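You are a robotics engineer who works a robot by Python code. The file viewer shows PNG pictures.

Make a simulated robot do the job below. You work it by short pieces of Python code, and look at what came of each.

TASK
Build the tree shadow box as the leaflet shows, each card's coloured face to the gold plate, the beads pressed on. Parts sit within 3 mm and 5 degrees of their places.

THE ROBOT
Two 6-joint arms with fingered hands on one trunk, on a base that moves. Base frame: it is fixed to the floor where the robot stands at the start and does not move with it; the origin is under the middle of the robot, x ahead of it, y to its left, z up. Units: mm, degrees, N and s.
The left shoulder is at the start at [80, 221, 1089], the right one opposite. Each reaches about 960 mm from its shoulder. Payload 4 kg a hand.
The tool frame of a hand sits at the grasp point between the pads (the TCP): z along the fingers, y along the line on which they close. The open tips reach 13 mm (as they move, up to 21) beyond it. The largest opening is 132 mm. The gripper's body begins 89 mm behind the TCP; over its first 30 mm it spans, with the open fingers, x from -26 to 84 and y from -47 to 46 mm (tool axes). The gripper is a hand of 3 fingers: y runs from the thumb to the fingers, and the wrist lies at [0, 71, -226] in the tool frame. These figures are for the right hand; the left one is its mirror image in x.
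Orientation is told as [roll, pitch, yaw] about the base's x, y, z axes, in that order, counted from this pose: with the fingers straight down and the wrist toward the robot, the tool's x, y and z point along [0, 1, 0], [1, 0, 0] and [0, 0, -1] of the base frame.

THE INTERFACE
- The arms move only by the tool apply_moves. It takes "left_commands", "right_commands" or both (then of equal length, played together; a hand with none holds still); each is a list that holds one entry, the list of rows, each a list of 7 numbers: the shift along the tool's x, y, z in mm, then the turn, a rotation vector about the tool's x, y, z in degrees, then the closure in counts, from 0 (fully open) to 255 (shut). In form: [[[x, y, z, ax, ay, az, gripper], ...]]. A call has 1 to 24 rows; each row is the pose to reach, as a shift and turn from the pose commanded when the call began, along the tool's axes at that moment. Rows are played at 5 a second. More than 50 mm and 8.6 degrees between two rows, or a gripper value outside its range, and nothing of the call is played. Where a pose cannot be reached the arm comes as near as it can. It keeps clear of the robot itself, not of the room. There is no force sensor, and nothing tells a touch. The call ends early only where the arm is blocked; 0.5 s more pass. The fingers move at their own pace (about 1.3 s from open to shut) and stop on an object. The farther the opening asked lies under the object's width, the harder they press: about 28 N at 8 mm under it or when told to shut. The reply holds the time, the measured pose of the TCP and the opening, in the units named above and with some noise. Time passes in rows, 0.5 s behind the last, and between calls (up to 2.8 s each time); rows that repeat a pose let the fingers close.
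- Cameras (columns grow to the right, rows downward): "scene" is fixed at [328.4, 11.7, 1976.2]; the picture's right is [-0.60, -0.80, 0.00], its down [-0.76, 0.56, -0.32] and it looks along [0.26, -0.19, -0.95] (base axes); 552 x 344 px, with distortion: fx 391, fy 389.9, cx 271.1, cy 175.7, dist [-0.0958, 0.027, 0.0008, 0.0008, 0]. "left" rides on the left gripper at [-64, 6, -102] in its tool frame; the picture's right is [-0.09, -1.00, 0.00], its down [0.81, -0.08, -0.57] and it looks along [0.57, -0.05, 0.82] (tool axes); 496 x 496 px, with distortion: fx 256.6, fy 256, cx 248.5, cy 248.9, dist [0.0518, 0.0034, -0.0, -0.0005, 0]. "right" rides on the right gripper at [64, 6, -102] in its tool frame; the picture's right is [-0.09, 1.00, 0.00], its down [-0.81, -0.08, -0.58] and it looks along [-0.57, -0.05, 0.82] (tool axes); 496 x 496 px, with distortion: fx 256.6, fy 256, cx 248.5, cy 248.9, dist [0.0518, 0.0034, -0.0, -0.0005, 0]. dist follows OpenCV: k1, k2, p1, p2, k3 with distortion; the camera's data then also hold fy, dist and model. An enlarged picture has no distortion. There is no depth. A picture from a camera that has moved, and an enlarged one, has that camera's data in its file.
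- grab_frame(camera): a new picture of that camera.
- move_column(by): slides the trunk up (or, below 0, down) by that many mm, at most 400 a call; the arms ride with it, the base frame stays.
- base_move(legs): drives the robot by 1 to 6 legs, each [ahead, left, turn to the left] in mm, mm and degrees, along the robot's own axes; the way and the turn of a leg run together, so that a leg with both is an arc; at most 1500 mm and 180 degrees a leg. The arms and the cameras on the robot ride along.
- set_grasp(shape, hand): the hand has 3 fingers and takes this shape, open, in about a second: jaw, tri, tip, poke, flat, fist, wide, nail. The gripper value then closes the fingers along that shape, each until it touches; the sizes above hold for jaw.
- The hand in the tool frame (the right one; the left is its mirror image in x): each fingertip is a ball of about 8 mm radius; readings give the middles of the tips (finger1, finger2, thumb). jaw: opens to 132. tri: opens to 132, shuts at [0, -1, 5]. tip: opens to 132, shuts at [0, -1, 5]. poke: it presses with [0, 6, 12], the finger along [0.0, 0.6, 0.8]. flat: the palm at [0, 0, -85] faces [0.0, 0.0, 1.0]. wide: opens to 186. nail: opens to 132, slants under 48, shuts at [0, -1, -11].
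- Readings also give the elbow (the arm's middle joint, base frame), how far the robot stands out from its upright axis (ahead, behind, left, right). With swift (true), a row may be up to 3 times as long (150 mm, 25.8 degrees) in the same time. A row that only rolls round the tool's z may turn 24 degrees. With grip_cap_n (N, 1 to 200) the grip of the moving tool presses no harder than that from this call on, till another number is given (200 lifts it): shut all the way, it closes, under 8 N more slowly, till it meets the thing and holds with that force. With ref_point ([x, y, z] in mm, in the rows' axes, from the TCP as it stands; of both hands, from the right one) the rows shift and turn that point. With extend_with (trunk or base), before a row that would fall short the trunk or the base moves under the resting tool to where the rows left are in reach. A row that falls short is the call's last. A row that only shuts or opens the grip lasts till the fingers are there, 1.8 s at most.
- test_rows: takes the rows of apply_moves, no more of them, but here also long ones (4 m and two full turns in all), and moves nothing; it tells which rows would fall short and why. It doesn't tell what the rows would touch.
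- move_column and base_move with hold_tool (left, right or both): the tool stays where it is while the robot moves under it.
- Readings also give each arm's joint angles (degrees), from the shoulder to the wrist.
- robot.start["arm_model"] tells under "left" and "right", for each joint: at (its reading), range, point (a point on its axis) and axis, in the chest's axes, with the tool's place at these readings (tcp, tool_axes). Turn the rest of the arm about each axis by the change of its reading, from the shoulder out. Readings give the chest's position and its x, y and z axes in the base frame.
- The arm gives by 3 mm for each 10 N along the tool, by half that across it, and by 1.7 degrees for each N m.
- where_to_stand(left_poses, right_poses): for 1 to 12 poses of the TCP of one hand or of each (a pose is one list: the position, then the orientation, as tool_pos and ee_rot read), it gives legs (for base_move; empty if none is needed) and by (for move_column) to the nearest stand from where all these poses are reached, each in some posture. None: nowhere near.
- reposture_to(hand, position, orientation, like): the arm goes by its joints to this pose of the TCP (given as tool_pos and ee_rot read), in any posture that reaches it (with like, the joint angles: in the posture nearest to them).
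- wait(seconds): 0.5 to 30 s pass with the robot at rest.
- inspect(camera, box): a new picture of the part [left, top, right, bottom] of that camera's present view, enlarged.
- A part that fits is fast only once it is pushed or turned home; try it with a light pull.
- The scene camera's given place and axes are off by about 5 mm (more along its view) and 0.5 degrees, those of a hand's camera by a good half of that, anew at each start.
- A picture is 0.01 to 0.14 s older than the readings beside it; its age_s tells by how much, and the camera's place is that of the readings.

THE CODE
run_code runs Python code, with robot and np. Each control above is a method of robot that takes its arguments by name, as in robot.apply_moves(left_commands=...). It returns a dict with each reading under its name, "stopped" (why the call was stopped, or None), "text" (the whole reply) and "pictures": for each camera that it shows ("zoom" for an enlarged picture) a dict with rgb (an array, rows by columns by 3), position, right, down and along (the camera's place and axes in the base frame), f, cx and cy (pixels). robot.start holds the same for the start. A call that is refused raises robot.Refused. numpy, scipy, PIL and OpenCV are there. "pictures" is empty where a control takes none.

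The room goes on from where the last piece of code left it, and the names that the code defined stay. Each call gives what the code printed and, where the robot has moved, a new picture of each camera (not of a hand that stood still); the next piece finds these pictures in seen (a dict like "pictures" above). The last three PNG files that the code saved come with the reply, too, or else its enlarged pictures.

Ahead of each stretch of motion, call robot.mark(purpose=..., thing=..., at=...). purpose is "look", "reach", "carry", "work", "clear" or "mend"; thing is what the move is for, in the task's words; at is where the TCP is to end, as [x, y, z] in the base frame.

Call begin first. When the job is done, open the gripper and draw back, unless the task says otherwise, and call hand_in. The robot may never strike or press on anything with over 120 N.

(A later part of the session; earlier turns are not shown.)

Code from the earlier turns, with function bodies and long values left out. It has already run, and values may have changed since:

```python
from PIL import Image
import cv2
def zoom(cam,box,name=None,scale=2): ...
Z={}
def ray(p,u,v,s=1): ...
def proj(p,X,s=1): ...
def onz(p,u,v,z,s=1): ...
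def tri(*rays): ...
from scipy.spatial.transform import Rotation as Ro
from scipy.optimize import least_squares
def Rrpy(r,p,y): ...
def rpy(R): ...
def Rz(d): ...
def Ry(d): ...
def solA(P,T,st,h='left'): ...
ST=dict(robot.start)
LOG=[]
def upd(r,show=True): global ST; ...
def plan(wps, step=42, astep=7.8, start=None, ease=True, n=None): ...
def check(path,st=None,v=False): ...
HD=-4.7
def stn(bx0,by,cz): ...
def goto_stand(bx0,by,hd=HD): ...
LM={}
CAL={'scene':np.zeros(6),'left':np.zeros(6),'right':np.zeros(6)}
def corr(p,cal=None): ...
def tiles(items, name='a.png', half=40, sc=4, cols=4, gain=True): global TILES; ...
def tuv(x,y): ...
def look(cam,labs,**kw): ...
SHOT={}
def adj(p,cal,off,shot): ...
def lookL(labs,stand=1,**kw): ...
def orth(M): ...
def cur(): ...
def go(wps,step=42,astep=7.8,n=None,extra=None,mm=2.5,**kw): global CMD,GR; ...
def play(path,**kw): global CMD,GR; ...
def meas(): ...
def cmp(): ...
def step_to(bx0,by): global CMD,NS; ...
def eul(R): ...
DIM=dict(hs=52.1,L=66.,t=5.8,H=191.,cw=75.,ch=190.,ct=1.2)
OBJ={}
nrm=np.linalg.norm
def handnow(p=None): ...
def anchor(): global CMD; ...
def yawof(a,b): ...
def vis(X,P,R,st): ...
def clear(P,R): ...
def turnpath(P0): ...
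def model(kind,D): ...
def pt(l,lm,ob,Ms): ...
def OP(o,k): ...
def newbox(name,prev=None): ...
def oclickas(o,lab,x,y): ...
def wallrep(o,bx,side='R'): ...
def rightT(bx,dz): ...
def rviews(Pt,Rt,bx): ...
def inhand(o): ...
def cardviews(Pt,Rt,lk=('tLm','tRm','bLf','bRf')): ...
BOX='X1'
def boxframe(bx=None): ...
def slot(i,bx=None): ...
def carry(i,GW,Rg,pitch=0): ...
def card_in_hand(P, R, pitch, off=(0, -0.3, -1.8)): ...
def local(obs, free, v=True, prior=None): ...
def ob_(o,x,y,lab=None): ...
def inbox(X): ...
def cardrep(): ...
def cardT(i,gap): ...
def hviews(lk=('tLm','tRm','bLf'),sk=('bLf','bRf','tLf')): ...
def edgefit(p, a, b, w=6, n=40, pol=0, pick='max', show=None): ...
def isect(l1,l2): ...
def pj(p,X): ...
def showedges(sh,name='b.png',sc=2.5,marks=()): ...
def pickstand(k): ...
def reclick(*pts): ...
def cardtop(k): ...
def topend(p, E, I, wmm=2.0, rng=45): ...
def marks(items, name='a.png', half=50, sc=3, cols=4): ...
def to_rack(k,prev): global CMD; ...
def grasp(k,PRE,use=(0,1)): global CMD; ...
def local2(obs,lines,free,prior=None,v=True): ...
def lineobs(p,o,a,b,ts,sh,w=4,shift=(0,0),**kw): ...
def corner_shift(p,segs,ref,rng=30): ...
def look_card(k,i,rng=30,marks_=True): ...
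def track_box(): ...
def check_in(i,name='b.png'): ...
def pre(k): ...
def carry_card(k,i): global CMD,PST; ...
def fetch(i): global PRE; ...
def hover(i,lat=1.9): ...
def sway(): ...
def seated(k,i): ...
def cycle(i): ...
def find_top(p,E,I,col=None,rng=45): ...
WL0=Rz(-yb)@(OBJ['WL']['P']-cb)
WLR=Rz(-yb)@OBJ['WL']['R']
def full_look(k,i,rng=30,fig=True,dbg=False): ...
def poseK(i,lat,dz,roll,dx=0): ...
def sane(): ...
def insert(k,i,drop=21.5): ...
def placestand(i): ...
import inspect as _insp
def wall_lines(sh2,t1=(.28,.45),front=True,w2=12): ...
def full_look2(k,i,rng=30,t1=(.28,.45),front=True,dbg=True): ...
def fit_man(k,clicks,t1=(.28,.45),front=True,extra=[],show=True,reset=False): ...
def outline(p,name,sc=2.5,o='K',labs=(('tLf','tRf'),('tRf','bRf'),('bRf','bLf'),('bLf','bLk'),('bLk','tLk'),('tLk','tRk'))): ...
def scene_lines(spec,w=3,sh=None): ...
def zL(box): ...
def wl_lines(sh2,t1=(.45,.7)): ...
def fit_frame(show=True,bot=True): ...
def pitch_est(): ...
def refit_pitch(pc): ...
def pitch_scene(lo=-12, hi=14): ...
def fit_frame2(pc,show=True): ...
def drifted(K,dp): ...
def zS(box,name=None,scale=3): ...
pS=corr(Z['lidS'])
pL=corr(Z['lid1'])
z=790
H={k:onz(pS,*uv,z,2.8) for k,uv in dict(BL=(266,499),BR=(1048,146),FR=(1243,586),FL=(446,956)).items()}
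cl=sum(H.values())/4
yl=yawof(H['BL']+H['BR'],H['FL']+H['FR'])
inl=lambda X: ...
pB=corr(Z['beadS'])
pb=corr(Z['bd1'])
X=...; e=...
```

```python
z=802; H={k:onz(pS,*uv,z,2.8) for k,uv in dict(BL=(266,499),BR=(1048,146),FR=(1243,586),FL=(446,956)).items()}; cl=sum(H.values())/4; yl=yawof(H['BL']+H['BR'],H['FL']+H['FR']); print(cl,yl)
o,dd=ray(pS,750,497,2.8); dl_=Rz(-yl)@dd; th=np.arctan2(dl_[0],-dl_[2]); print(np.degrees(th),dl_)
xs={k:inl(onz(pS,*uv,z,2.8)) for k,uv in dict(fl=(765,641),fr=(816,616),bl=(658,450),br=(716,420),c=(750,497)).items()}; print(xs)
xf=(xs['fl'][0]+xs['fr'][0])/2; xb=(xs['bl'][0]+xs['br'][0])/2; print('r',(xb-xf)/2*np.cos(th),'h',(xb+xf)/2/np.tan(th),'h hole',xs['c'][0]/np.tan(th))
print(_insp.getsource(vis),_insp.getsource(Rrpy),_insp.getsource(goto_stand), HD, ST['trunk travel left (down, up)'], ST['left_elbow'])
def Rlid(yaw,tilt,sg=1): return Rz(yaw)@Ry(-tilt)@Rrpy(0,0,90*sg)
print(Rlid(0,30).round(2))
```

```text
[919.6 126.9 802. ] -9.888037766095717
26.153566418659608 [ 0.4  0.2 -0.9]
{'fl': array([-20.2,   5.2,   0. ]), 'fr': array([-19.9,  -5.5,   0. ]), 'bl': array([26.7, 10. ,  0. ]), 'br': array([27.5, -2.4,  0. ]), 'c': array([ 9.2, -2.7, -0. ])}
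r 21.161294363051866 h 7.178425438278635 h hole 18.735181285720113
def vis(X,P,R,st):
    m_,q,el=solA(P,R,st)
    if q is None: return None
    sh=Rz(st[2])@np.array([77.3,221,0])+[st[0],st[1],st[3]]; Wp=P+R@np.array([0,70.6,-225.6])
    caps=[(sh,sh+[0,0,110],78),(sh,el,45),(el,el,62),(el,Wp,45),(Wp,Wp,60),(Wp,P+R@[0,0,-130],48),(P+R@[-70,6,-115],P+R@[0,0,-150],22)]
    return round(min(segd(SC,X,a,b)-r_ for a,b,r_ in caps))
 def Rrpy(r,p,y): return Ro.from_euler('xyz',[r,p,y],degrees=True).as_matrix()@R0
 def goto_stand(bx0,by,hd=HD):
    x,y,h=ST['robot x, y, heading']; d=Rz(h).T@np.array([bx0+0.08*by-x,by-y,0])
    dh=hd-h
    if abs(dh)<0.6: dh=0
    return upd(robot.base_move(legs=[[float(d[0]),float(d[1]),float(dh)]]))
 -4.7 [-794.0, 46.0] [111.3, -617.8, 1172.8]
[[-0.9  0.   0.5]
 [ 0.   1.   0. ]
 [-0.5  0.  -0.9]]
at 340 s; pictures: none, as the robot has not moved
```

```python
import time; t0_=time.time()
cb,yb=boxframe(); GP=cl+[0,0,16]; PL=np.array([cb[0],cb[1],989+6+16.])
for tilt in (0,15,30,40):
  for cz in (1541,1440,1340):
    s=f'tilt {tilt} cz {cz} pick:'
    for bx in (150,100):
        ok=[by for by in range(-700,300,50) if min(solA(GP+[0,0,h],Rlid(yl,tilt),stn(bx,by,cz))[0] for h in (0,80))>=5]; s+=f' bx{bx} {(min(ok),max(ok)) if ok else None}'
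    s+='  place:'
    for bx in (100,0,-100):
        ok=[by for by in range(-950,-200,50) if min(solA(PL+[0,0,h],Rlid(yb,tilt),stn(bx,by,cz))[0] for h in (0,50))>=5]; s+=f' bx{bx} {(min(ok),max(ok)) if ok else None}'
    print(s)
print(time.time()-t0_)
```

```text
tilt 0 cz 1541 pick: bx150 None bx100 None  place: bx100 (-600, -250) bx0 (-700, -250) bx-100 (-800, -400)
tilt 0 cz 1440 pick: bx150 None bx100 None  place: bx100 (-450, -250) bx0 (-550, -250) bx-100 (-650, -300)
tilt 0 cz 1340 pick: bx150 None bx100 None  place: bx100 (-350, -250) bx0 (-400, -250) bx-100 (-500, -300)
tilt 15 cz 1541 pick: bx150 None bx100 None  place: bx100 (-750, -250) bx0 (-850, -250) bx-100 (-900, -300)
tilt 15 cz 1440 pick: bx150 None bx100 None  place: bx100 (-600, -250) bx0 (-650, -250) bx-100 (-950, -250)
tilt 15 cz 1340 pick: bx150 (-100, 200) bx100 None  place: bx100 (-400, -250) bx0 (-500, -250) bx-100 (-600, -250)
tilt 30 cz 1541 pick: bx150 None bx100 None  place: bx100 (-850, -250) bx0 (-950, -250) bx-100 (-950, -250)
tilt 30 cz 1440 pick: bx150 (0, 100) bx100 None  place: bx100 (-750, -250) bx0 (-800, -250) bx-100 (-950, -250)
tilt 30 cz 1340 pick: bx150 (-200, 250) bx100 (-50, 150)  place: bx100 (-550, -250) bx0 (-650, -250) bx-100 (-800, -250)
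tilt 40 cz 1541 pick: bx150 None bx100 None  place: bx100 (-950, -250) bx0 (-950, -250) bx-100 (-950, -250)
tilt 40 cz 1440 pick: bx150 (-50, 150) bx100 None  place: bx100 (-800, -250) bx0 (-950, -250) bx-100 (-950, -250)
tilt 40 cz 1340 pick: bx150 (-250, 250) bx100 (-150, 250)  place: bx100 (-500, -250) bx0 (-800, -250) bx-100 (-950, -250)
0.3770465850830078
at 340 s; pictures: none, as the robot has not moved
```

```python
print(ST['stands out'],ST['right_tool_pos'],ST['right_elbow'],ST['chest position'])
rods={k:OP(BOX,'t'+k) for k in('FL','FR','BL','BR')}; print(rods)
for cz in (1440,1400,1360):
  for tilt in (25,35):
    print('cz',cz,'tilt',tilt,'pick',[(by,round(min(solA(GP+[0,0,h],Rlid(yl,tilt),stn(150,by,cz))[0] for h in (0,80,200)))) for by in range(-200,200,50)])
    for bx in (50,-50,-120):
        print('    bx',bx,[(by,round(min(solA(PL+[0,0,h],Rlid(yb,tilt),stn(bx,by,cz))[0] for h in (0,50))),[vis(rods[k],PL+[0,0,20],Rlid(yb,tilt),stn(bx,by,cz)) for k in rods]) for by in (-860,-780,-700,-620)])
```

```text
[584.0, 290.0, 480.0, 295.0] [196.3, -1088.1, 1590.9] [382.7, -1096.9, 1496.4] [-49.5, -855.7, 1541.0]
{'FL': array([ 508. , -428.2, 1006.1]), 'FR': array([ 497.6, -592.5, 1006.1]), 'BL': array([ 611.7, -434.6, 1006.1]), 'BR': array([ 601.6, -598.7, 1006.1])}
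cz 1440 tilt 25 pick [(-200, -50), (-150, -50), (-100, -50), (-50, -50), (0, -50), (50, -50), (100, -50), (150, -50)]
Traceback (most recent call last):
  File "code137", line 7, in <module>
    print('    bx',bx,[(by,round(min(solA(PL+[0,0,h],Rlid(yb,tilt),stn(bx,by,cz))[0] for h in (0,50))),[vis(rods[k],PL+[0,0,20],Rlid(yb,tilt),stn(bx,by,cz)) for k in rods]) for by in (-860,-780,-700,-620)])
                                                                                                        ~~~^^^^^^^^^^^^^^^^^^^^^^^^^^^^^^^^^^^^^^^^^^^^^^^^^
  File "code51", line 11, in vis
    return round(min(segd(SC,X,a,b)-r_ for a,b,r_ in caps))
                 ~~~^^^^^^^^^^^^^^^^^^^^^^^^^^^^^^^^^^^^^^
  File "code51", line 11, in <genexpr>
    return round(min(segd(SC,X,a,b)-r_ for a,b,r_ in caps))
                     ~~~~^^^^^^^^^^
  File "code51", line 3, in segd
    t=np.linspace(0,1,60)[:,None]; A=a+(b-a)*t; v=d_-c; s=np.clip((A-c)@v/max(v@v,1e-9),0,1)[:,None]
                                        ~^~
ValueError: setting an array element with a sequence. The requested array has an inhomogeneous shape after 2 dimensions. The detected shape was (1, 3) + inhomogeneous part.
at 340 s; pictures: none, as the robot has not moved
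```

```python
SC=np.array([328.4,11.7,1976.2])
for cz in (1400,1360):
  for tilt in (25,35):
    print('cz',cz,'tilt',tilt,'pick',[(by,round(min(solA(GP+[0,0,h],Rlid(yl,tilt),stn(150,by,cz))[0] for h in (0,80,200)))) for by in range(-200,200,50)])
for cz in (1541,1450,1380):
  for tilt in (25,35):
    print('cz',cz,'tilt',tilt)
    for bx in (50,-50,-120):
        print('    bx',bx,[(by,round(min(solA(PL+[0,0,h],Rlid(yb,tilt),stn(bx,by,cz))[0] for h in (0,50))),[vis(rods[k],PL+[0,0,20],Rlid(yb,tilt),stn(bx,by,cz)) for k in rods]) for by in (-860,-780,-700,-620)])
```

```text
cz 1400 tilt 25 pick [(-200, -50), (-150, -50), (-100, 8), (-50, 17), (0, 21), (50, 22), (100, 20), (150, 16)]
cz 1400 tilt 35 pick [(-200, -50), (-150, 12), (-100, 22), (-50, 25), (0, 27), (50, 31), (100, 31), (150, 28)]
cz 1360 tilt 25 pick [(-200, -50), (-150, 11), (-100, 13), (-50, 15), (0, 17), (50, 20), (100, 23), (150, 27)]
cz 1360 tilt 35 pick [(-200, 15), (-150, 16), (-100, 18), (-50, 21), (0, 24), (50, 27), (100, 30), (150, 33)]
cz 1541 tilt 25
    bx 50 [(-860, 7, [44, -46, 73, -11]), (-780, 13, [44, -46, 73, -11]), (-700, 20, [44, -46, 73, -11]), (-620, 27, [44, -46, 73, -11])]
    bx -50 [(-860, 15, [44, -46, 73, -11]), (-780, 19, [44, -46, 73, -11]), (-700, 24, [44, -46, 73, -11]), (-620, 30, [44, -46, 73, -11])]
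    bx -120 [(-860, 22, [44, -46, 73, -11]), (-780, 25, [44, -46, 73, -11]), (-700, 29, [44, -46, 73, -11]), (-620, 34, [44, -46, 73, -11])]
cz 1541 tilt 35
    bx 50 [(-860, 13, [44, -43, 95, -6]), (-780, 20, [44, -43, 95, -6]), (-700, 29, [44, -43, 95, -6]), (-620, 31, [44, -43, 95, -6])]
    bx -50 [(-860, 21, [44, -43, 95, -6]), (-780, 26, [44, -43, 95, -6]), (-700, 32, [44, -43, 95, -6]), (-620, 38, [44, -43, 95, -6])]
    bx -120 [(-860, 27, [44, -43, 95, -6]), (-780, 31, [44, -43, 95, -6]), (-700, 36, [44, -43, 95, -6]), (-620, 41, [44, -43, 95, -6])]
cz 1450 tilt 25
    bx 50 [(-860, -2, [44, -46, 73, -11]), (-780, 3, [44, -46, 73, -11]), (-700, 9, [44, -46, 73, -11]), (-620, 15, [44, -46, 73, -11])]
    bx -50 [(-860, 6, [44, -46, 73, -11]), (-780, 10, [44, -46, 73, -11]), (-700, 14, [44, -46, 73, -11]), (-620, 19, [44, -46, 73, -11])]
    bx -120 [(-860, 13, [44, -46, 73, -11]), (-780, 15, [44, -46, 73, -11]), (-700, 19, [44, -46, 73, -11]), (-620, 23, [44, -46, 73, -11])]
cz 1450 tilt 35
    bx 50 [(-860, 5, [44, -43, 95, -6]), (-780, 11, [44, -43, 95, -6]), (-700, 18, [44, -43, 95, -6]), (-620, 21, [44, -43, 95, -6])]
    bx -50 [(-860, 12, [44, -43, 95, -6]), (-780, 16, [44, -43, 95, -6]), (-700, 22, [44, -43, 95, -6]), (-620, 27, [44, -43, 95, -6])]
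    bx -120 [(-860, 18, [44, -43, 95, -6]), (-780, 21, [44, -43, 95, -6]), (-700, 26, [44, -43, 95, -6]), (-620, 31, [44, -43, 95, -6])]
cz 1380 tilt 25
    bx 50 [(-860, -8, [44, -46, 73, -11]), (-780, -4, [44, -46, 73, -11]), (-700, 1, [44, -46, 73, -11]), (-620, 6, [44, -46, 73, -11])]
    bx -50 [(-860, 0, [44, -46, 73, -11]), (-780, 3, [44, -46, 73, -11]), (-700, 7, [44, -46, 73, -11]), (-620, 11, [44, -46, 73, -11])]
    bx -120 [(-860, 7, [44, -46, 73, -11]), (-780, 9, [44, -46, 73, -11]), (-700, 12, [44, -46, 73, -11]), (-620, 16, [44, -46, 73, -11])]
cz 1380 tilt 35
    bx 50 [(-860, -1, [44, -43, 95, -6]), (-780, 4, [44, -43, 95, -6]), (-700, 9, [44, -43, 95, -6]), (-620, 15, [44, -43, 95, -6])]
    bx -50 [(-860, 6, [44, -43, 95, -6]), (-780, 10, [44, -43, 95, -6]), (-700, 14, [44, -43, 95, -6]), (-620, 19, [44, -43, 95, -6])]
    bx -120 [(-860, 12, [44, -43, 95, -6]), (-780, 15, [44, -43, 95, -6]), (-700, 19, [44, -43, 95, -6]), (-620, 23, [44, -43, 95, -6])]
at 340 s; pictures: none, as the robot has not moved
```

```python
TILT=30; CMD=list(meas()); Ph,Rh=CMD; b=ST['robot x, y, heading']; BYL=-90
dlt=np.array([140+.08*BYL-b[0],BYL-b[1],0]); RG=Rlid(yl,TILT); E=np.array([GP[0]-12,GP[1],1046])-dlt; print(E)
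dv=E-Ph; dv[2]=0
w=[(np.array([Ph[0],Ph[1],1022]),Rh,225),(np.array([Ph[0],Ph[1],1046])+dv*.1,orth(Rh*.93+RG*.07),220),(E,RG,190)]
path=plan(w,42,8,start=tuple(CMD)); print(len(path),check(path))
print([ (np.round(p_[0]).tolist(), round(float(min((p_[0]+p_[1]@np.array(f_))[2] for f_ in([12,25,5],[-12,25,5],[0,-25,4]))-9))) for p_ in path[:8]])
robot.mark(purpose='clear',thing='frame card',at=[float(Ph[0]),float(Ph[1]),1046.])
assert check(path)>3; play(path)
robot.mark(purpose='reach',thing='lid',at=[float(x) for x in GP])
step_to(140,BYL); upd(robot.move_column(by=-141)); CMD=list(meas()); cmp()
```

```text
[ 724.9 -639.1 1046. ]
15 13.6
[([502.0, -512.0, 1029.0], 1015), ([528.0, -527.0, 1046.0], 1032), ([549.0, -539.0, 1046.0], 1031), ([570.0, -551.0, 1046.0], 1030), ([591.0, -563.0, 1046.0], 1029), ([610.0, -574.0, 1046.0], 1028), ([629.0, -585.0, 1046.0], 1027), ([647.0, -595.0, 1046.0], 1026)]
t 343.8 stop None P [724.9, -640.1, 1045.1] R [-29.9, 0.1, 79.9] op 31.4 q [13.9, 33.9, 0.0, 61.1, 47.5, -84.8, 59.5] base [-49.9, -856.0, -4.8] chest [-48.2, -857.1, 1540.7]
t 348.5 stop None P [898.3, 134.4, 1046.5] R [-29.9, -0.2, 80.4] op 31.4 q [13.9, 33.7, 0.0, 61.4, 47.3, -84.8, 59.4] base [122.1, -91.7, -4.0] chest [130.8, -93.6, 1540.7]
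t 350.7 stop None P [898.4, 135.0, 904.1] R [-29.9, -0.2, 80.4] op 31.4 q [13.9, 33.7, 0.0, 61.4, 47.3, -84.8, 59.4] base [122.1, -91.6, -4.0] chest [130.0, -90.9, 1400.5]
cmd [898.  135.8 904.4] [-29.87, -0.19, 80.45] cam [897.6 136.7 904.8] [-29.84, -0.19, 80.49] read [898.4, 135.0, 904.1] [-29.9, -0.2, 80.4]
at 351 s; pictures: scene, right, left
```

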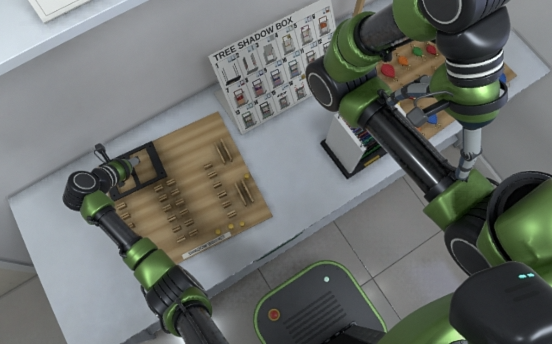

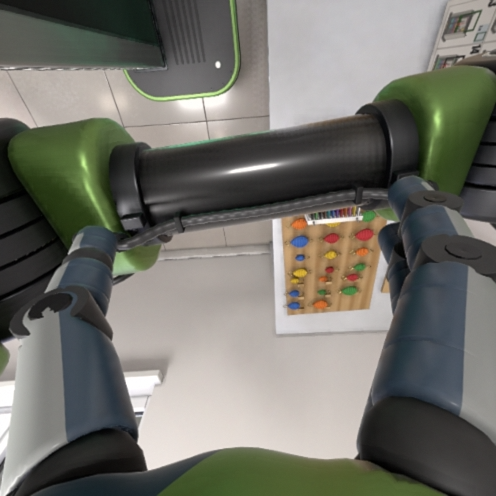

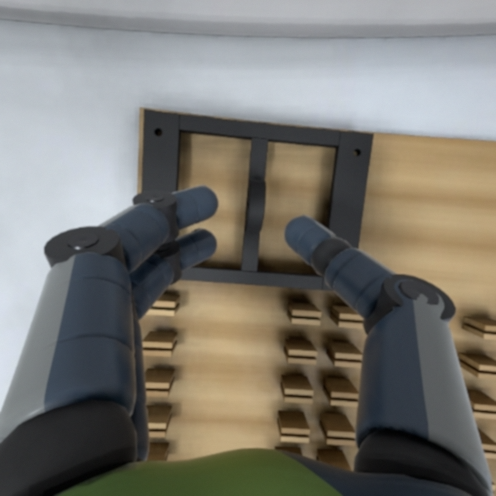

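```python
sx,sy=52.05,82.3
LIDM={'hBL':[sx,sy,0],'hBR':[sx,-sy,0],'hFL':[-sx,sy,0],'hFR':[-sx,-sy,0],'cBL':[68,94.2,0],'cBR':[68,-94.2,0],'cFL':[-68,94.2,0],'cFR':[-68,-94.2,0],
 'iBL':[56,66,0],'iBR':[56,-66,0],'iFL':[-56,66,0],'iFR':[-56,-66,0],'bBL':[56,7,0],'bBR':[56,-7,0],'bFL':[-56,7,0],'bFR':[-56,-7,0],'top':[0,0,28]}
XM={'lid':{k:np.array(v,float) for k,v in LIDM.items()}}
def OP(o,k):
    Ms={kk:model(kk,DIM) for kk in('wall','card')}; Ms.update(XM); return pt((o,k),LM,OBJ,Ms)
OBJ['L']=dict(kind='lid',P=cl.copy(),R=Rz(yl))
it=lookL([(k,OP('L',k)) for k in('hBL','hBR','cBL','cBR','bFL','bBL','iFR','top')]); tiles(it,'a.png',half=60,sc=3,cols=4)
Z['ring']=it[-1][1]; Image.fromarray(np.clip(it[-1][1]['rgb']*2.,0,255).astype(np.uint8)).resize((900,900)).save('b.png')
```

```text
at 351 s; pictures: a.png, b.png
```

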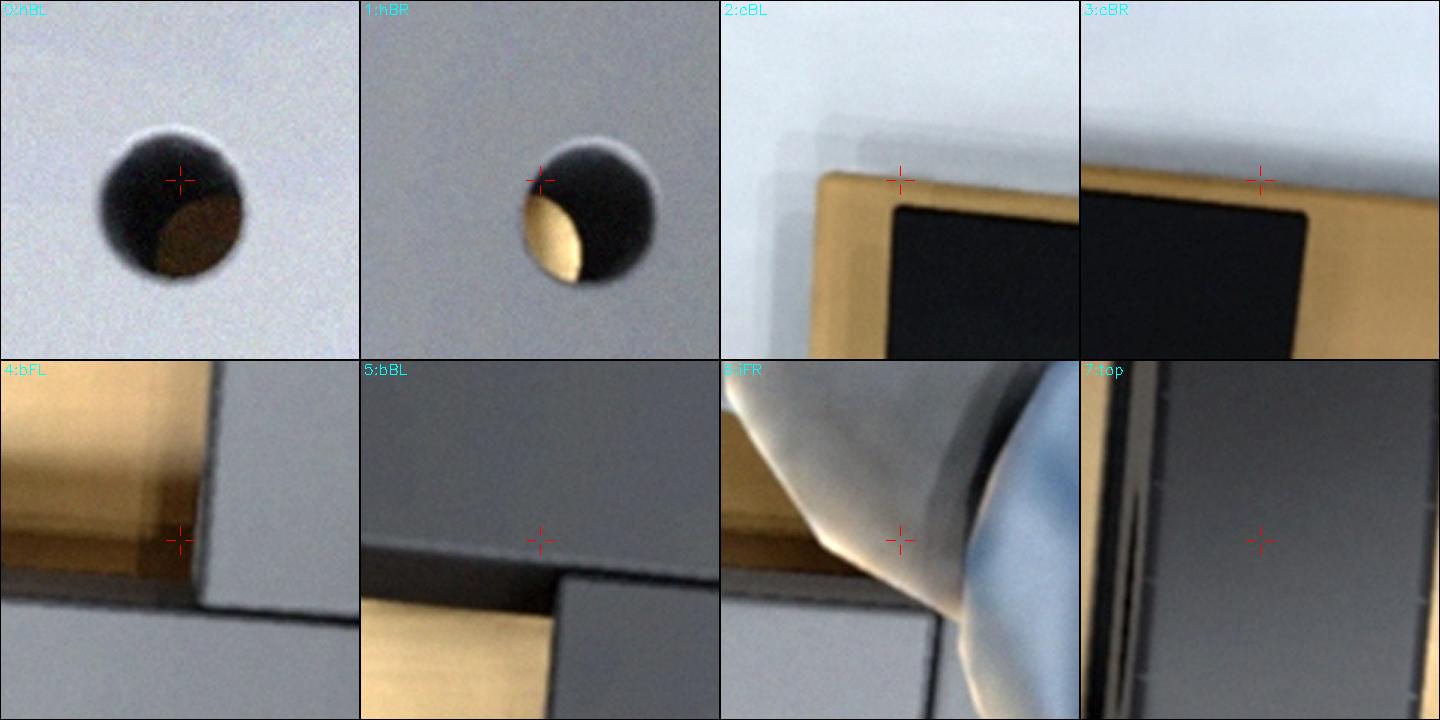

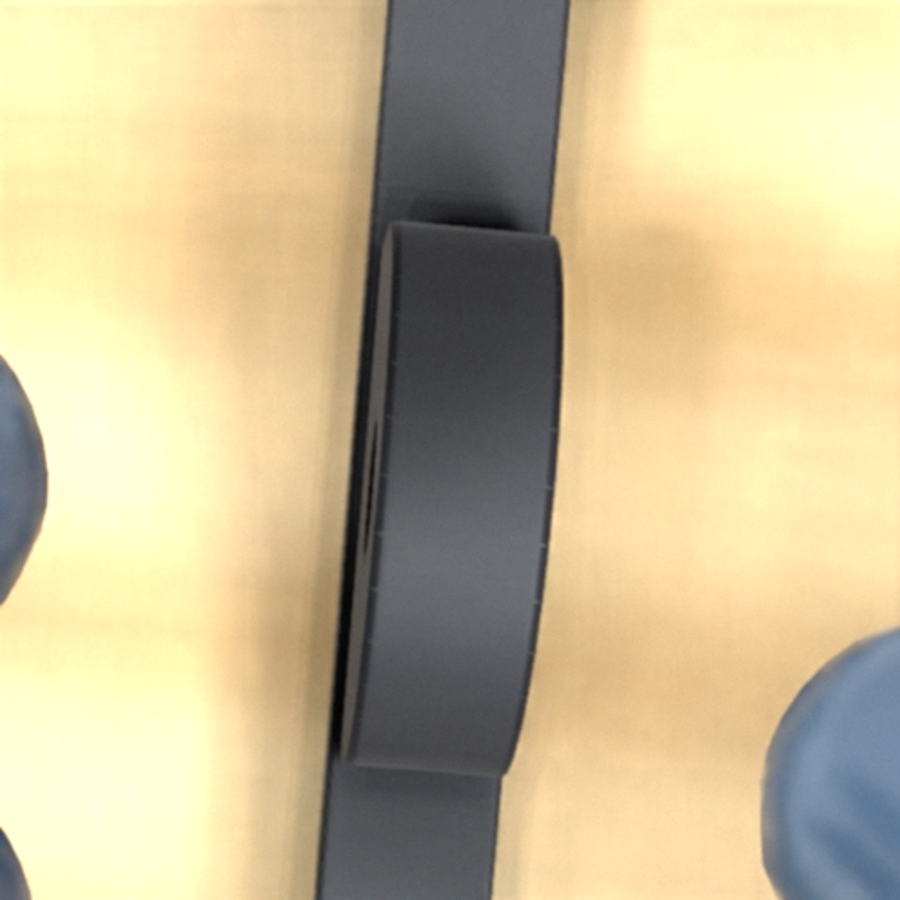

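```python
oL=[ob_('L',171,205),ob_('L',591,211),ob_('L',892,205),ob_('L',1309,212),ob_('L',201,606),ob_('L',558,568),ob_('L',935,615)]
sS={'hBL':(266,499),'hBR':(1048,146),'hFR':(1243,586),'hFL':(446,956),'cBL':(186,459),'cBR':(1075,59),'cFR':(1333,631),'iBL':(340,447),'iFR':(1175,643),'bFL':(823,801),'bBL':(623,321),'bFR':(888,770)}
oS=[(('L',k),Z['lidS'],(np.array(uv)+.5)/2.8-.5) for k,uv in sS.items()]
for o in oL:
    k=o[0][1]
    if k in sS: X,e=tri(ray(corr(o[1]),*o[2]),ray(pS,*sS[k],2.8)); print(k,X.round(1),inl(X),e)
def lidmodel(v):
    cx,cy,ix,iy,by_=v; M={}
    for a,s1 in(('B',1),('F',-1)):
        for b_,s2 in(('L',1),('R',-1)):
            M['h'+a+b_]=np.array([s1*sx,s2*sy,0.]); M['c'+a+b_]=np.array([s1*cx,s2*cy,0.]); M['i'+a+b_]=np.array([s1*ix,s2*iy,0.]); M['b'+a+b_]=np.array([s1*ix,s2*by_,0.]); M['u'+a+b_]=np.array([s1*cx,s2*cy,-LT])
    M['top']=np.array([0,0,28.]); return M
LT=6.
def f_(x):
    M=lidmodel(x[6:11]); R_=Ro.from_rotvec(np.radians(x[3:6])).as_matrix()@Rz(yl); sh={('left',len(LOG)):x[11:17]}; r=[]
    for (o,k),p,uv in oL+oS: r.append((proj(adj(p,CAL,{},sh),cl+x[:3]+R_@M[k])[0]-uv)/(.6 if p['cam']=='scene' else 1.))
    return np.r_[np.concatenate(r),x[11:17]/[1.5,1.5,1.5,.1,.1,.1],x[3:5]/.2]
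s=least_squares(f_,np.r_[np.zeros(6),68,94.2,56,66,7,np.zeros(6)]); print(s.cost,s.x.round(2))
XM['lid']=lidmodel(s.x[6:11]); OBJ['L']=dict(kind='lid',P=cl+s.x[:3],R=Ro.from_rotvec(np.radians(s.x[3:6])).as_matrix()@Rz(yl)); SHOT[('left',len(LOG))]=s.x[11:17]
# thickness from the hole's lower rim
pa=adj(oL[0][1],CAL,{},SHOT); l_,p_,uv=tuv(171,205); _,_,uvb=tuv(226,262)
for t in (4,5,6,7,8): print(t,(pj(p_,OP('L','hBL')-[0,0,t])-pj(p_,OP('L','hBL')))*3,(pj(oL[1][1],OP('L','hBR')-[0,0,t])-pj(oL[1][1],OP('L','hBR')))*3)
print('mm per px',nrm(OP('L','hBL')-pa['position'])/p_['f'])
pr=adj(Z['ring'],CAL,{},SHOT)
for nm,uv in (('back',(475,229)),('front',(425,770)),('L',(385,500)),('R',(548,490))):
    print(nm,[(h,(OBJ['L']['R'].T@(onz(pr,*uv,OBJ['L']['P'][2]+h,900/496)-OBJ['L']['P'])).round(1).tolist()) for h in (0,8,16,28)])
```

```text
hBL [982.  198.2 807.4] [49.2 80.9  5.4] [0.03, 0.03]
hBR [954.1  36.9 807.2] [ 49.5 -82.8   5.2] [0.23, 0.23]
cBL [999.6 207.  806.4] [65.  92.6  4.4] [0.28, 0.28]
cBR [967.5  22.6 806.7] [ 65.1 -94.5   4.7] [0.08, 0.08]
bFL [863.2 142.6 807.1] [-58.3   5.8   5.1] [0.08, 0.08]
bBL [973.7 123.7 805.3] [53.8  6.1  3.3] [0.08, 0.08]
iFR [850.2  71.4 806.4] [-58.9 -66.6   4.4] [0.01, 0.01]
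14.218777808721153 [-1.8 -0.4  2.9 -0.1  0.1 -0.  67.8 93.8 56.  65.8  6.8  0.8  0.  -1.4 -0.  -0.   0. ]
4 [26.2 31.1] [-38.7  23.5]
5 [32.6 38.7] [-48.2  29.2]
6 [39.  46.2] [-57.5  34.9]
7 [45.3 53.7] [-66.8  40.5]
8 [51.5 61.1] [-76.1  46.1]
mm per px 0.1548026933699901
back [(0, [22.0, -1.2, 0.0]), (8, [20.6, -0.6, 8.0]), (16, [19.1, -0.1, 16.0]), (28, [17.0, 0.6, 28.0])]
front [(0, [-20.1, -0.9, -0.0]), (8, [-20.0, -0.4, 8.0]), (16, [-19.9, 0.2, 16.0]), (28, [-19.8, 0.9, 28.0])]
L [(0, [0.6, 4.1, 0.0]), (8, [-0.0, 4.4, 8.0]), (16, [-0.7, 4.7, 16.0]), (28, [-1.7, 5.2, 28.0])]
R [(0, [2.5, -8.6, -0.0]), (8, [1.8, -7.8, 8.0]), (16, [1.1, -7.1, 16.0]), (28, [-0.0, -5.9, 28.0])]
at 351 s; pictures: none, as the robot has not moved
```

```python
LT=8.; XM['lid']=lidmodel(s.x[6:11]); Lr=OBJ['L']; toL=lambda X:(Lr['R'].T@(X-Lr['P'])).round(1)
p=Z['lidS']; o_=np.array([735,470])/2.8; crop=p['rgb'][140:235,225:300].astype(float); crop=np.clip((crop-15)*5,0,255).astype(np.uint8); im=cv2.resize(crop,None,fx=9,fy=9,interpolation=cv2.INTER_CUBIC)
for (r_,h_,y_,col) in ((20,10,-5.8,(255,0,0)),(20,10,5.8,(255,0,0)),(5,16,-5.8,(0,255,0))):
    for a in np.radians(np.arange(0,360,12)):
        X=np.array([r_*np.cos(a),y_,h_+r_*np.sin(a)])
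        if X[2]<0: continue
        q=(pj(p,Lr['P']+Lr['R']@X)-[225,140]+.5)*9; cv2.circle(im,(int(q[0]),int(q[1])),2,col,-1)
Image.fromarray(im).save('a.png')
```

```text
at 351 s; pictures: a.png
```

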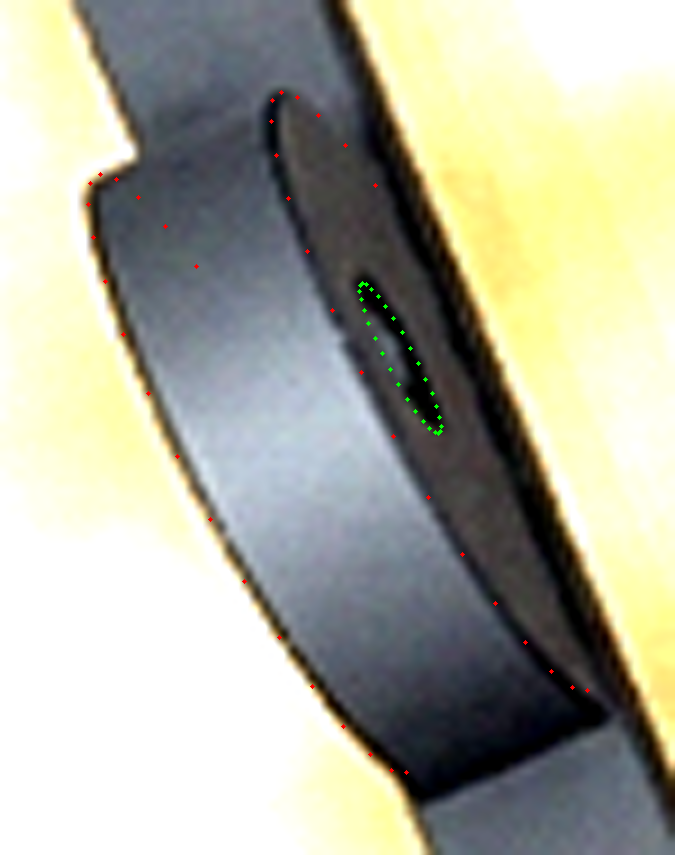

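```python
BEADS=[np.array(x) for x in([592,17.2,793.],[582.6,-23.7,793],[569,-56.5,793],[685,-157.4,793])]
def bestyaw(Ps,st,tilt=0,ys=range(60,181,10)):
    return max((round(min(solA(P,Rrpy(0,0,y) if tilt==0 else Rlid(y-90,tilt),st)[0] for P in Ps)),y) for y in ys)
for cz in (1400,1450,1500):
  for bx in (120,60,0,-60):
    s_=f'cz {cz} bx {bx}: '
    for by in (-640,-560,-480,-400):
        st=stn(bx,by,cz); a=[bestyaw([B,B+[0,0,40]],st) for B in BEADS]; r_=[bestyaw([X+[0,0,-2],X+[0,0,40]],st) for X in rods.values()]
        l_=round(min(solA(PL+[0,0,h],Rlid(yb,30),st)[0] for h in(0,50)))
        s_+=f' [{by}: lid {l_} b {min(a)} r {min(r_)}]'
    print(s_)
```

```text
cz 1400 bx 120:  [-640: lid 7 b (31, 180) r (6, 150)] [-560: lid 8 b (40, 170) r (7, 130)] [-480: lid 13 b (38, 170) r (10, 180)] [-400: lid 20 b (38, 160) r (12, 170)]
cz 1400 bx 60:  [-640: lid 11 b (4, 180) r (11, 150)] [-560: lid 17 b (38, 160) r (11, 140)] [-480: lid 22 b (41, 160) r (13, 130)] [-400: lid 27 b (39, 150) r (14, 120)]
cz 1400 bx 0:  [-640: lid 14 b (-50, 180) r (14, 150)] [-560: lid 19 b (17, 180) r (14, 140)] [-480: lid 24 b (28, 160) r (15, 130)] [-400: lid 29 b (33, 150) r (17, 120)]
cz 1400 bx -60:  [-640: lid 17 b (-50, 180) r (17, 150)] [-560: lid 21 b (-50, 180) r (18, 140)] [-480: lid 27 b (-50, 180) r (19, 130)] [-400: lid 32 b (-50, 180) r (20, 120)]
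cz 1450 bx 120:  [-640: lid 11 b (10, 180) r (12, 140)] [-560: lid 13 b (41, 180) r (12, 130)] [-480: lid 17 b (44, 160) r (15, 120)] [-400: lid 24 b (43, 160) r (18, 110)]
cz 1450 bx 60:  [-640: lid 18 b (-50, 180) r (18, 120)] [-560: lid 22 b (24, 180) r (17, 140)] [-480: lid 26 b (36, 160) r (18, 120)] [-400: lid 32 b (38, 150) r (21, 180)]
cz 1450 bx 0:  [-640: lid 20 b (-50, 180) r (19, 150)] [-560: lid 26 b (-50, 180) r (19, 140)] [-480: lid 31 b (9, 180) r (19, 130)] [-400: lid 36 b (19, 160) r (21, 120)]
cz 1450 bx -60:  [-640: lid 22 b (-50, 180) r (22, 140)] [-560: lid 28 b (-50, 180) r (22, 130)] [-480: lid 33 b (-50, 180) r (22, 130)] [-400: lid 38 b (-50, 180) r (23, 120)]
cz 1500 bx 120:  [-640: lid 17 b (-50, 180) r (18, 130)] [-560: lid 18 b (24, 180) r (18, 120)] [-480: lid 22 b (40, 160) r (21, 110)] [-400: lid 29 b (42, 150) r (25, 180)]
cz 1500 bx 60:  [-640: lid 25 b (-50, 180) r (24, 140)] [-560: lid 27 b (-50, 180) r (24, 130)] [-480: lid 31 b (20, 170) r (25, 120)] [-400: lid 37 b (27, 160) r (26, 110)]
cz 1500 bx 0:  [-640: lid 26 b (-50, 180) r (26, 140)] [-560: lid 32 b (-50, 180) r (26, 130)] [-480: lid 38 b (-50, 180) r (26, 120)] [-400: lid 43 b (-50, 180) r (27, 110)]
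cz 1500 bx -60:  [-640: lid 28 b (-50, 180) r (29, 120)] [-560: lid 34 b (-50, 180) r (28, 130)] [-480: lid 39 b (-50, 180) r (29, 120)] [-400: lid 45 b (-50, 180) r (13, 130)]
at 351 s; pictures: none, as the robot has not moved
```

```python
anchor(); yl2=yawof(OP('L','hBL')+OP('L','hBR'),OP('L','hFL')+OP('L','hFR')); RG=Rlid(yl2,TILT)
GP=Lr['P']+Lr['R']@np.array([0,0,15.5])-RG@np.array([0,.4,3.6]); print(GP,yl2,CMD[0],sway())
robot.mark(purpose='reach',thing='lid',at=[float(x) for x in GP])
CMD[0]=CMD[0]-sway()*0
go([(GP+[0,0,30],RG,190),(GP,RG,195)],step=26); cmp()
P,R=cur(); print(toL(P+R@np.array([0,.4,3.6])), ST['left_fingertips'])
it=lookL([(k,OP('L',k)) for k in('hBL','hBR','bBL','top')]); tiles(it,'a.png',half=90,sc=2,cols=4)
```

```text
[916.1 126.5 823.5] -9.9047962250116 [898.4 136.7 903.4] [ 1.1 -0.   0. ]
t 353.1 stop None P [916.5, 124.0, 823.0] R [-29.7, -0.1, 80.1] op 30.7 q [12.7, 43.0, 0.0, 30.9, 50.8, -70.3, 43.6] base [122.1, -91.6, -4.0] chest [129.7, -90.9, 1400.6]
cmd [916.1 126.5 823.5] [-30.0, 0.0, 80.1] cam [915.4 124.3 821.3] [-29.77, -0.03, 80.07] read [916.5, 124.0, 823.0] [-29.7, -0.1, 80.1]
[-0.3 -2.3 13.2] [[-12.4, 24.3, 6.0], [11.6, 23.6, 6.1], [-0.1, -25.8, 4.4]]
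at 353 s; pictures: scene, left, a.png
```

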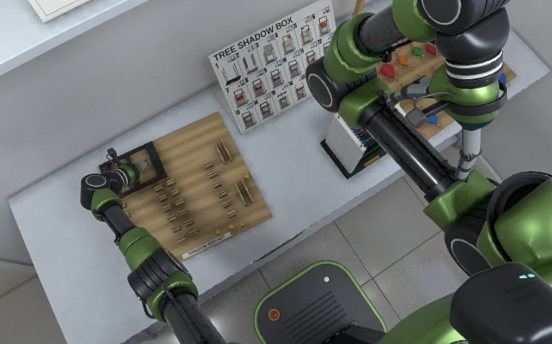

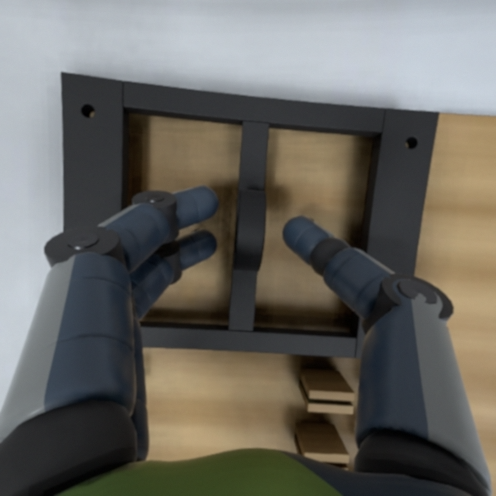

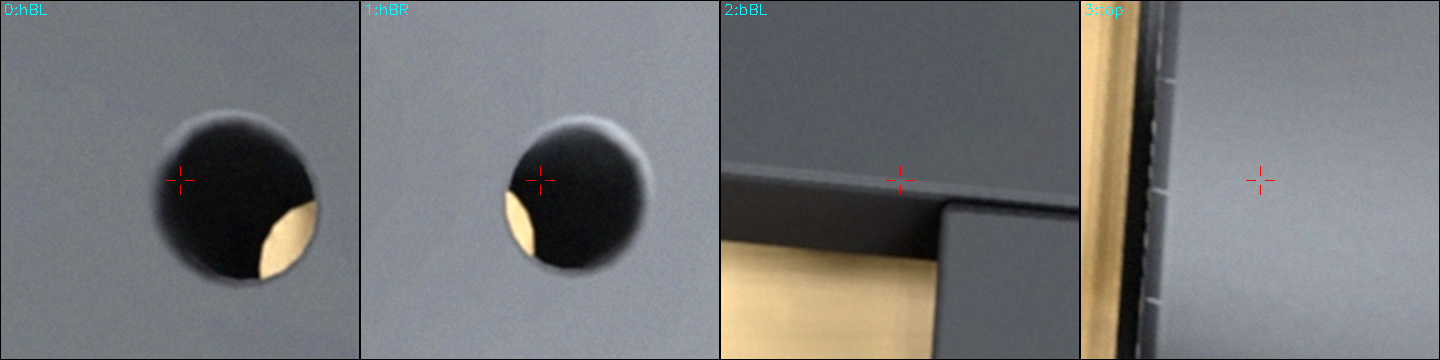

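```python
o2=[ob_('L',235,199),ob_('L',580,195),ob_('L',942,199)]
local2(o2,[],[]); Ph,Rh=handnow(); print(toL(Ph+Rh@np.array([0,.4,3.6])), eul(RG.T@Rh))
```

```text
cost 2.6 n 3 0 [] {134: [0.7, 1.6, 0.3, 0.1, -0.0, 0.0]}
[ 0.2 -0.4 13.5] [-0.11, 0.22, 0.08]
at 353 s; pictures: none, as the robot has not moved
```

```python
anchor(); G2=CMD[0]+[0,0,1.8]+Lr['R']@np.array([0,.3,0]); play([(G2,CMD[1],200),(G2,CMD[1],255)]); print(ST['left_fingertips'])
assert 6<ST['left_opening']<14
robot.mark(purpose='carry',thing='lid',at=[float(cb[0]),float(cb[1]),1016.])
go([(G2+[0,0,12],CMD[1],255),(G2+[-8,-2,55],CMD[1],255)],step=20); print(ST['left_fingertips'])
def lid_rel(): Ph,Rh=handnow(); return Rh.T@(OBJ['L']['P']-Ph),Rh.T@OBJ['L']['R']
relL=(RG.T@(Lr['P']-GP),RG.T@Lr['R']); P,R=cur(); OBJ['L']=dict(kind='lid',P=P+R@relL[0],R=R@relL[1])
it=lookL([(k,OP('L',k)) for k in('hBL','hBR','bFL','bFR')]); tiles(it,'a.png',half=120,sc=1.5,cols=4) if False else tiles(it,'a.png',half=180,sc=1,cols=4)
```

```text
t 354.8 stop None P [916.5, 125.6, 824.7] R [-29.7, -0.1, 80.1] op 9.3 q [12.7, 42.8, 0.0, 31.8, 50.7, -70.7, 44.1] base [122.1, -91.6, -4.0] chest [129.8, -90.9, 1400.6]
[[-12.2, 11.0, 5.9], [11.7, 11.5, 4.5], [-0.1, -12.0, 2.7]]
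t 356.3 stop None P [908.0, 122.7, 881.1] R [-29.7, -0.1, 80.1] op 9.3 q [12.6, 35.8, 0.0, 54.0, 47.7, -80.7, 56.1] base [122.1, -91.6, -4.0] chest [129.8, -90.9, 1400.6]
[[-12.2, 11.0, 5.9], [11.7, 11.5, 4.5], [-0.1, -12.0, 2.7]]
at 356 s; pictures: scene, left, a.png
```

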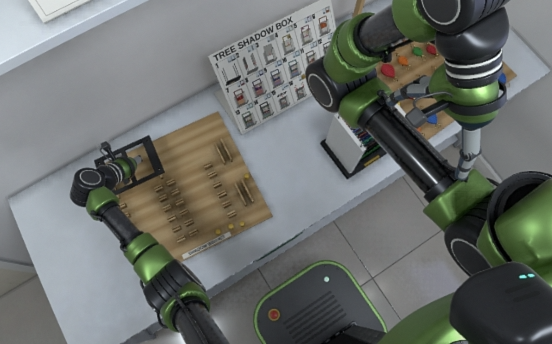

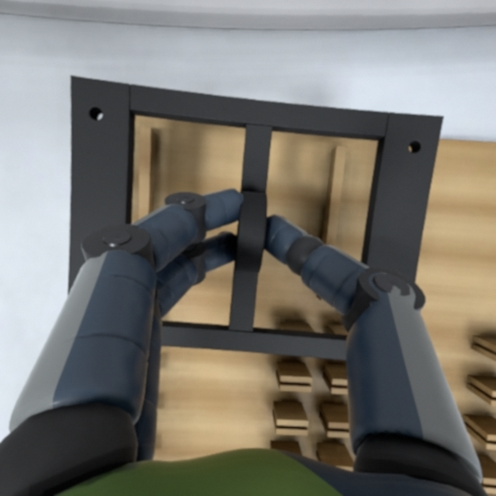

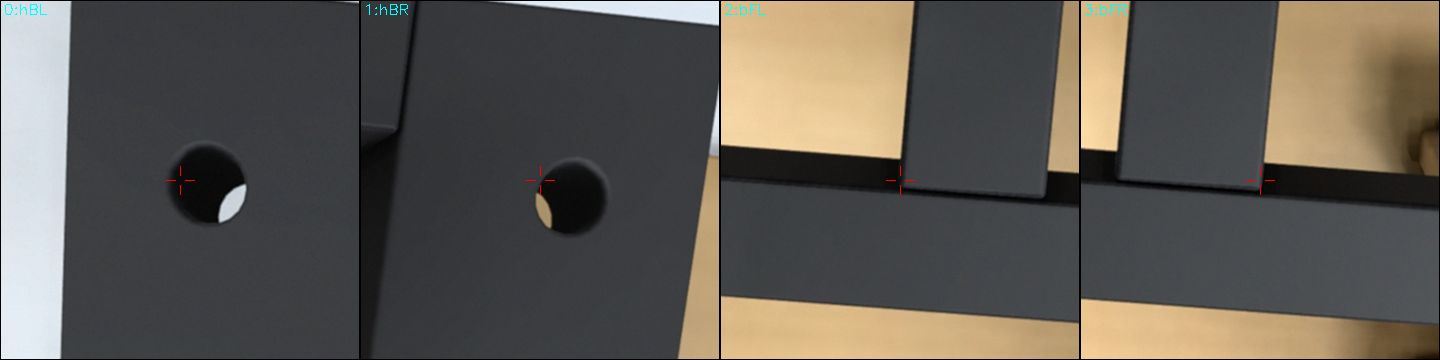

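```python
o3=[ob_('L',206,183),ob_('L',573,197),ob_('L',902,190),ob_('L',1260,193)]
local2(o3,[],['L']); relL=lid_rel(); print(relL[0],eul(Rz(-yl2)@OBJ['L']['R']))
BXS,BYS=60,-540; b=ST['robot x, y, heading']; cb,yb=boxframe()
dlt=np.array([BXS+.08*BYS-b[0],BYS-b[1],0]); dh=HD-b[2]; print(dlt,dh)
# hand pose at the end of the drive, brought back to the present stand
Rend=Rz(yb)@relL[1].T; Pend=np.array([cb[0],cb[1],1006+8+34])-Rend@relL[0]
D=Rz(-dh if abs(dh)>=.6 else 0); E=D@(Pend-[b[0]+dlt[0],b[1]+dlt[1],0])+[b[0],b[1],0]; RE=D@Rend; print(E,rpy(RE))
anchor(); mid=CMD[0]*.55+E*.45; mid[2]=1010
path=plan([(mid,orth(CMD[1]*.55+RE*.45),255),(E,RE,255)],36,6,start=tuple(CMD)); print(len(path),check(path)); assert check(path)>3
play(path); step_to(BXS,BYS); CMD=list(meas()); cmp()
P,R=cur(); OBJ['L']=dict(kind='lid',P=P+R@relL[0],R=R@relL[1]); track_box()
it=lookL([(k,OP('L',k)) for k in('hBL','hBR','cBL','cBR','bFL','bFR')])+look('scene',[(k,OP('L',k)) for k in('hBL','hFL','cBL','cFL','cFR','cBR')]); tiles(it,'a.png',half=65,sc=2,cols=6)
```

```text
cost 0.9 n 4 0 [] {136: [0.0, 0.0, -0.0, 0.0, -0.0, 0.0]}
[ 8.2 -0.6 16. ] [-1.1, 0.14, -0.69]
[-105.3 -448.4    0. ] -0.7000000000000002
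[ 658.8  -58.3 1066. ] [-29.9  -1.2  88. ]
12 16.7
t 360.1 stop None P [660.5, -57.3, 1066.2] R [-30.2, -0.9, 87.9] op 9.3 q [-14.4, 7.3, 0.0, 130.8, 30.1, -97.6, 110.1] base [122.1, -91.6, -4.0] chest [127.3, -92.5, 1401.2]
t 363.1 stop None P [552.5, -509.5, 1065.1] R [-30.4, -0.8, 87.5] op 9.3 q [-14.4, 7.2, 0.0, 130.7, 30.2, -97.5, 109.9] base [16.6, -545.9, -4.4] chest [21.4, -541.0, 1400.6]
cmd [ 552.4 -509.2 1064.1] [-30.31, -0.85, 87.54] cam [ 552.4 -508.8 1063.2] [-30.22, -0.9, 87.58] read [552.5, -509.5, 1065.1] [-30.4, -0.8, 87.5]
box moved [-0.01, 0.01, 0.0] total [11.3, -1.4, 0.0] -3.47
at 363 s; pictures: scene, right, left, a.png
```

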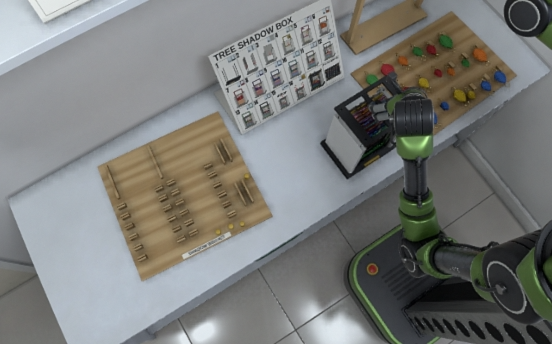

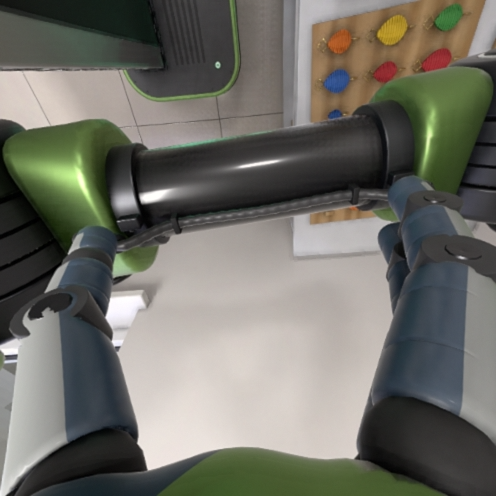

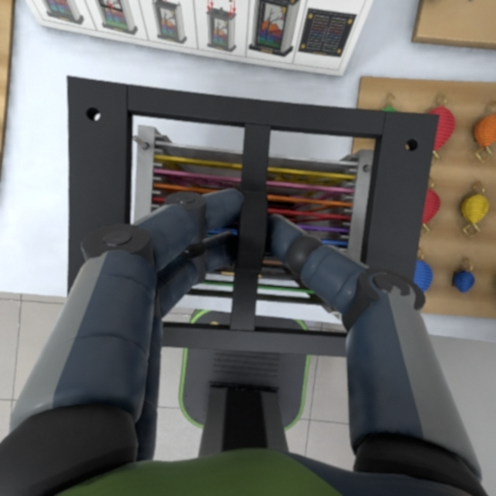

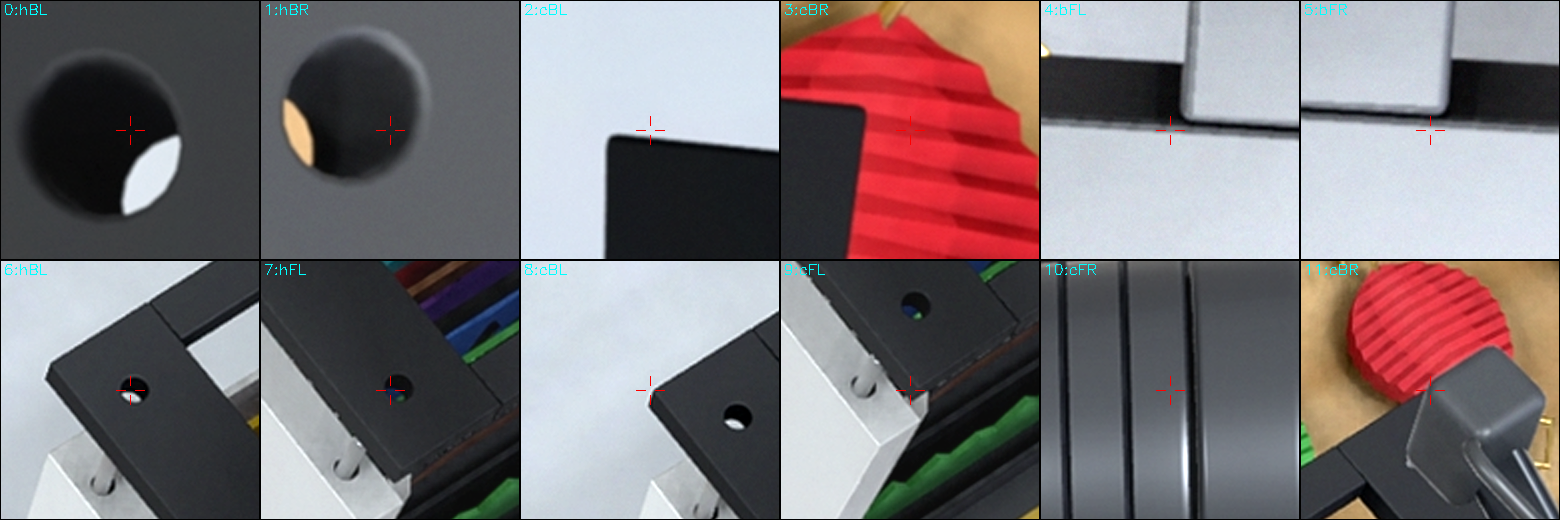

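```python
oA=[ob_('L',99,135),ob_('L',357,106),ob_('L',607,134),ob_('L',867,107),ob_('L',1181,122),ob_('L',1449,117),ob_('L',134,389),ob_('L',398,387)]
cb,yb=boxframe(); OBJ['WL']=dict(kind='wall',P=cb+Rz(yb)@WL0,R=Rz(yb)@WLR)
print([k for k in LM if 1],list(model('wall',DIM)))
it=lookL([('tBL',OP(BOX,'tBL')),('tBR',OP(BOX,'tBR')),('tbR',OP('WL','tbR')),('tfR',OP('WR','tfR')),('tbR',OP('WR','tbR'))])+look('scene',[('tFL',OP(BOX,'tFL')),('tBL',OP(BOX,'tBL'))]); tiles(it,'a.png',half=65,sc=3,cols=4)
print([inbox(OP(w_,k)) for w_ in('WL','WR') for k in('tfR','tbR','hf','hb')])
```

```text
['lab1', 'lab2', 'lab3', 'lab4', 'kitFL', 'kitFR', 'wn_b', 'wn_f', 'wf_b', 'wf_f', 'wn_c1', 'wn_c2', 'wn_c3', 'wf_c3', 'kitBR', 'tealL', 'tealR', 'greenL', 'greenR', 'blueL', 'blueR', 'orangeL', 'orangeR', 'yellowL', 'yellowR', 'treeL', 'treeR', 'whiteL', 'whiteR', 'redL', 'redR', 'pinkL', 'pinkR', 'frameL', 'frameR', 'brownL', 'brownR', 'purpleL', 'purpleR', 'g1', 'g2', 'g3', 'g4', 'fFL', 'fFR', 'fBL', 'fBR', 'tFL', 'tFR', 'tBL', 'lanFL', 'tBR'] ['hf', 'hb', 'Hf', 'Hb', 'tfF', 'bfF', 'tfR', 'bfR', 'tbF', 'bbF', 'tbR', 'bbR', 'rtf', 'rbf0', 'rbf1', 'rbf2', 'rtb', 'rbb0', 'rbb1', 'rbb2']
[[-65.2, 75.68, 190.56], [66.66, 75.61, 190.53], [-51.33, 81.54, 190.56], [52.8, 81.48, 190.53], [51.2, -77.05, 190.82], [-80.55, -71.38, 190.81], [37.09, -82.31, 190.82], [-66.94, -77.83, 190.82]]
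at 363 s; pictures: a.png
```

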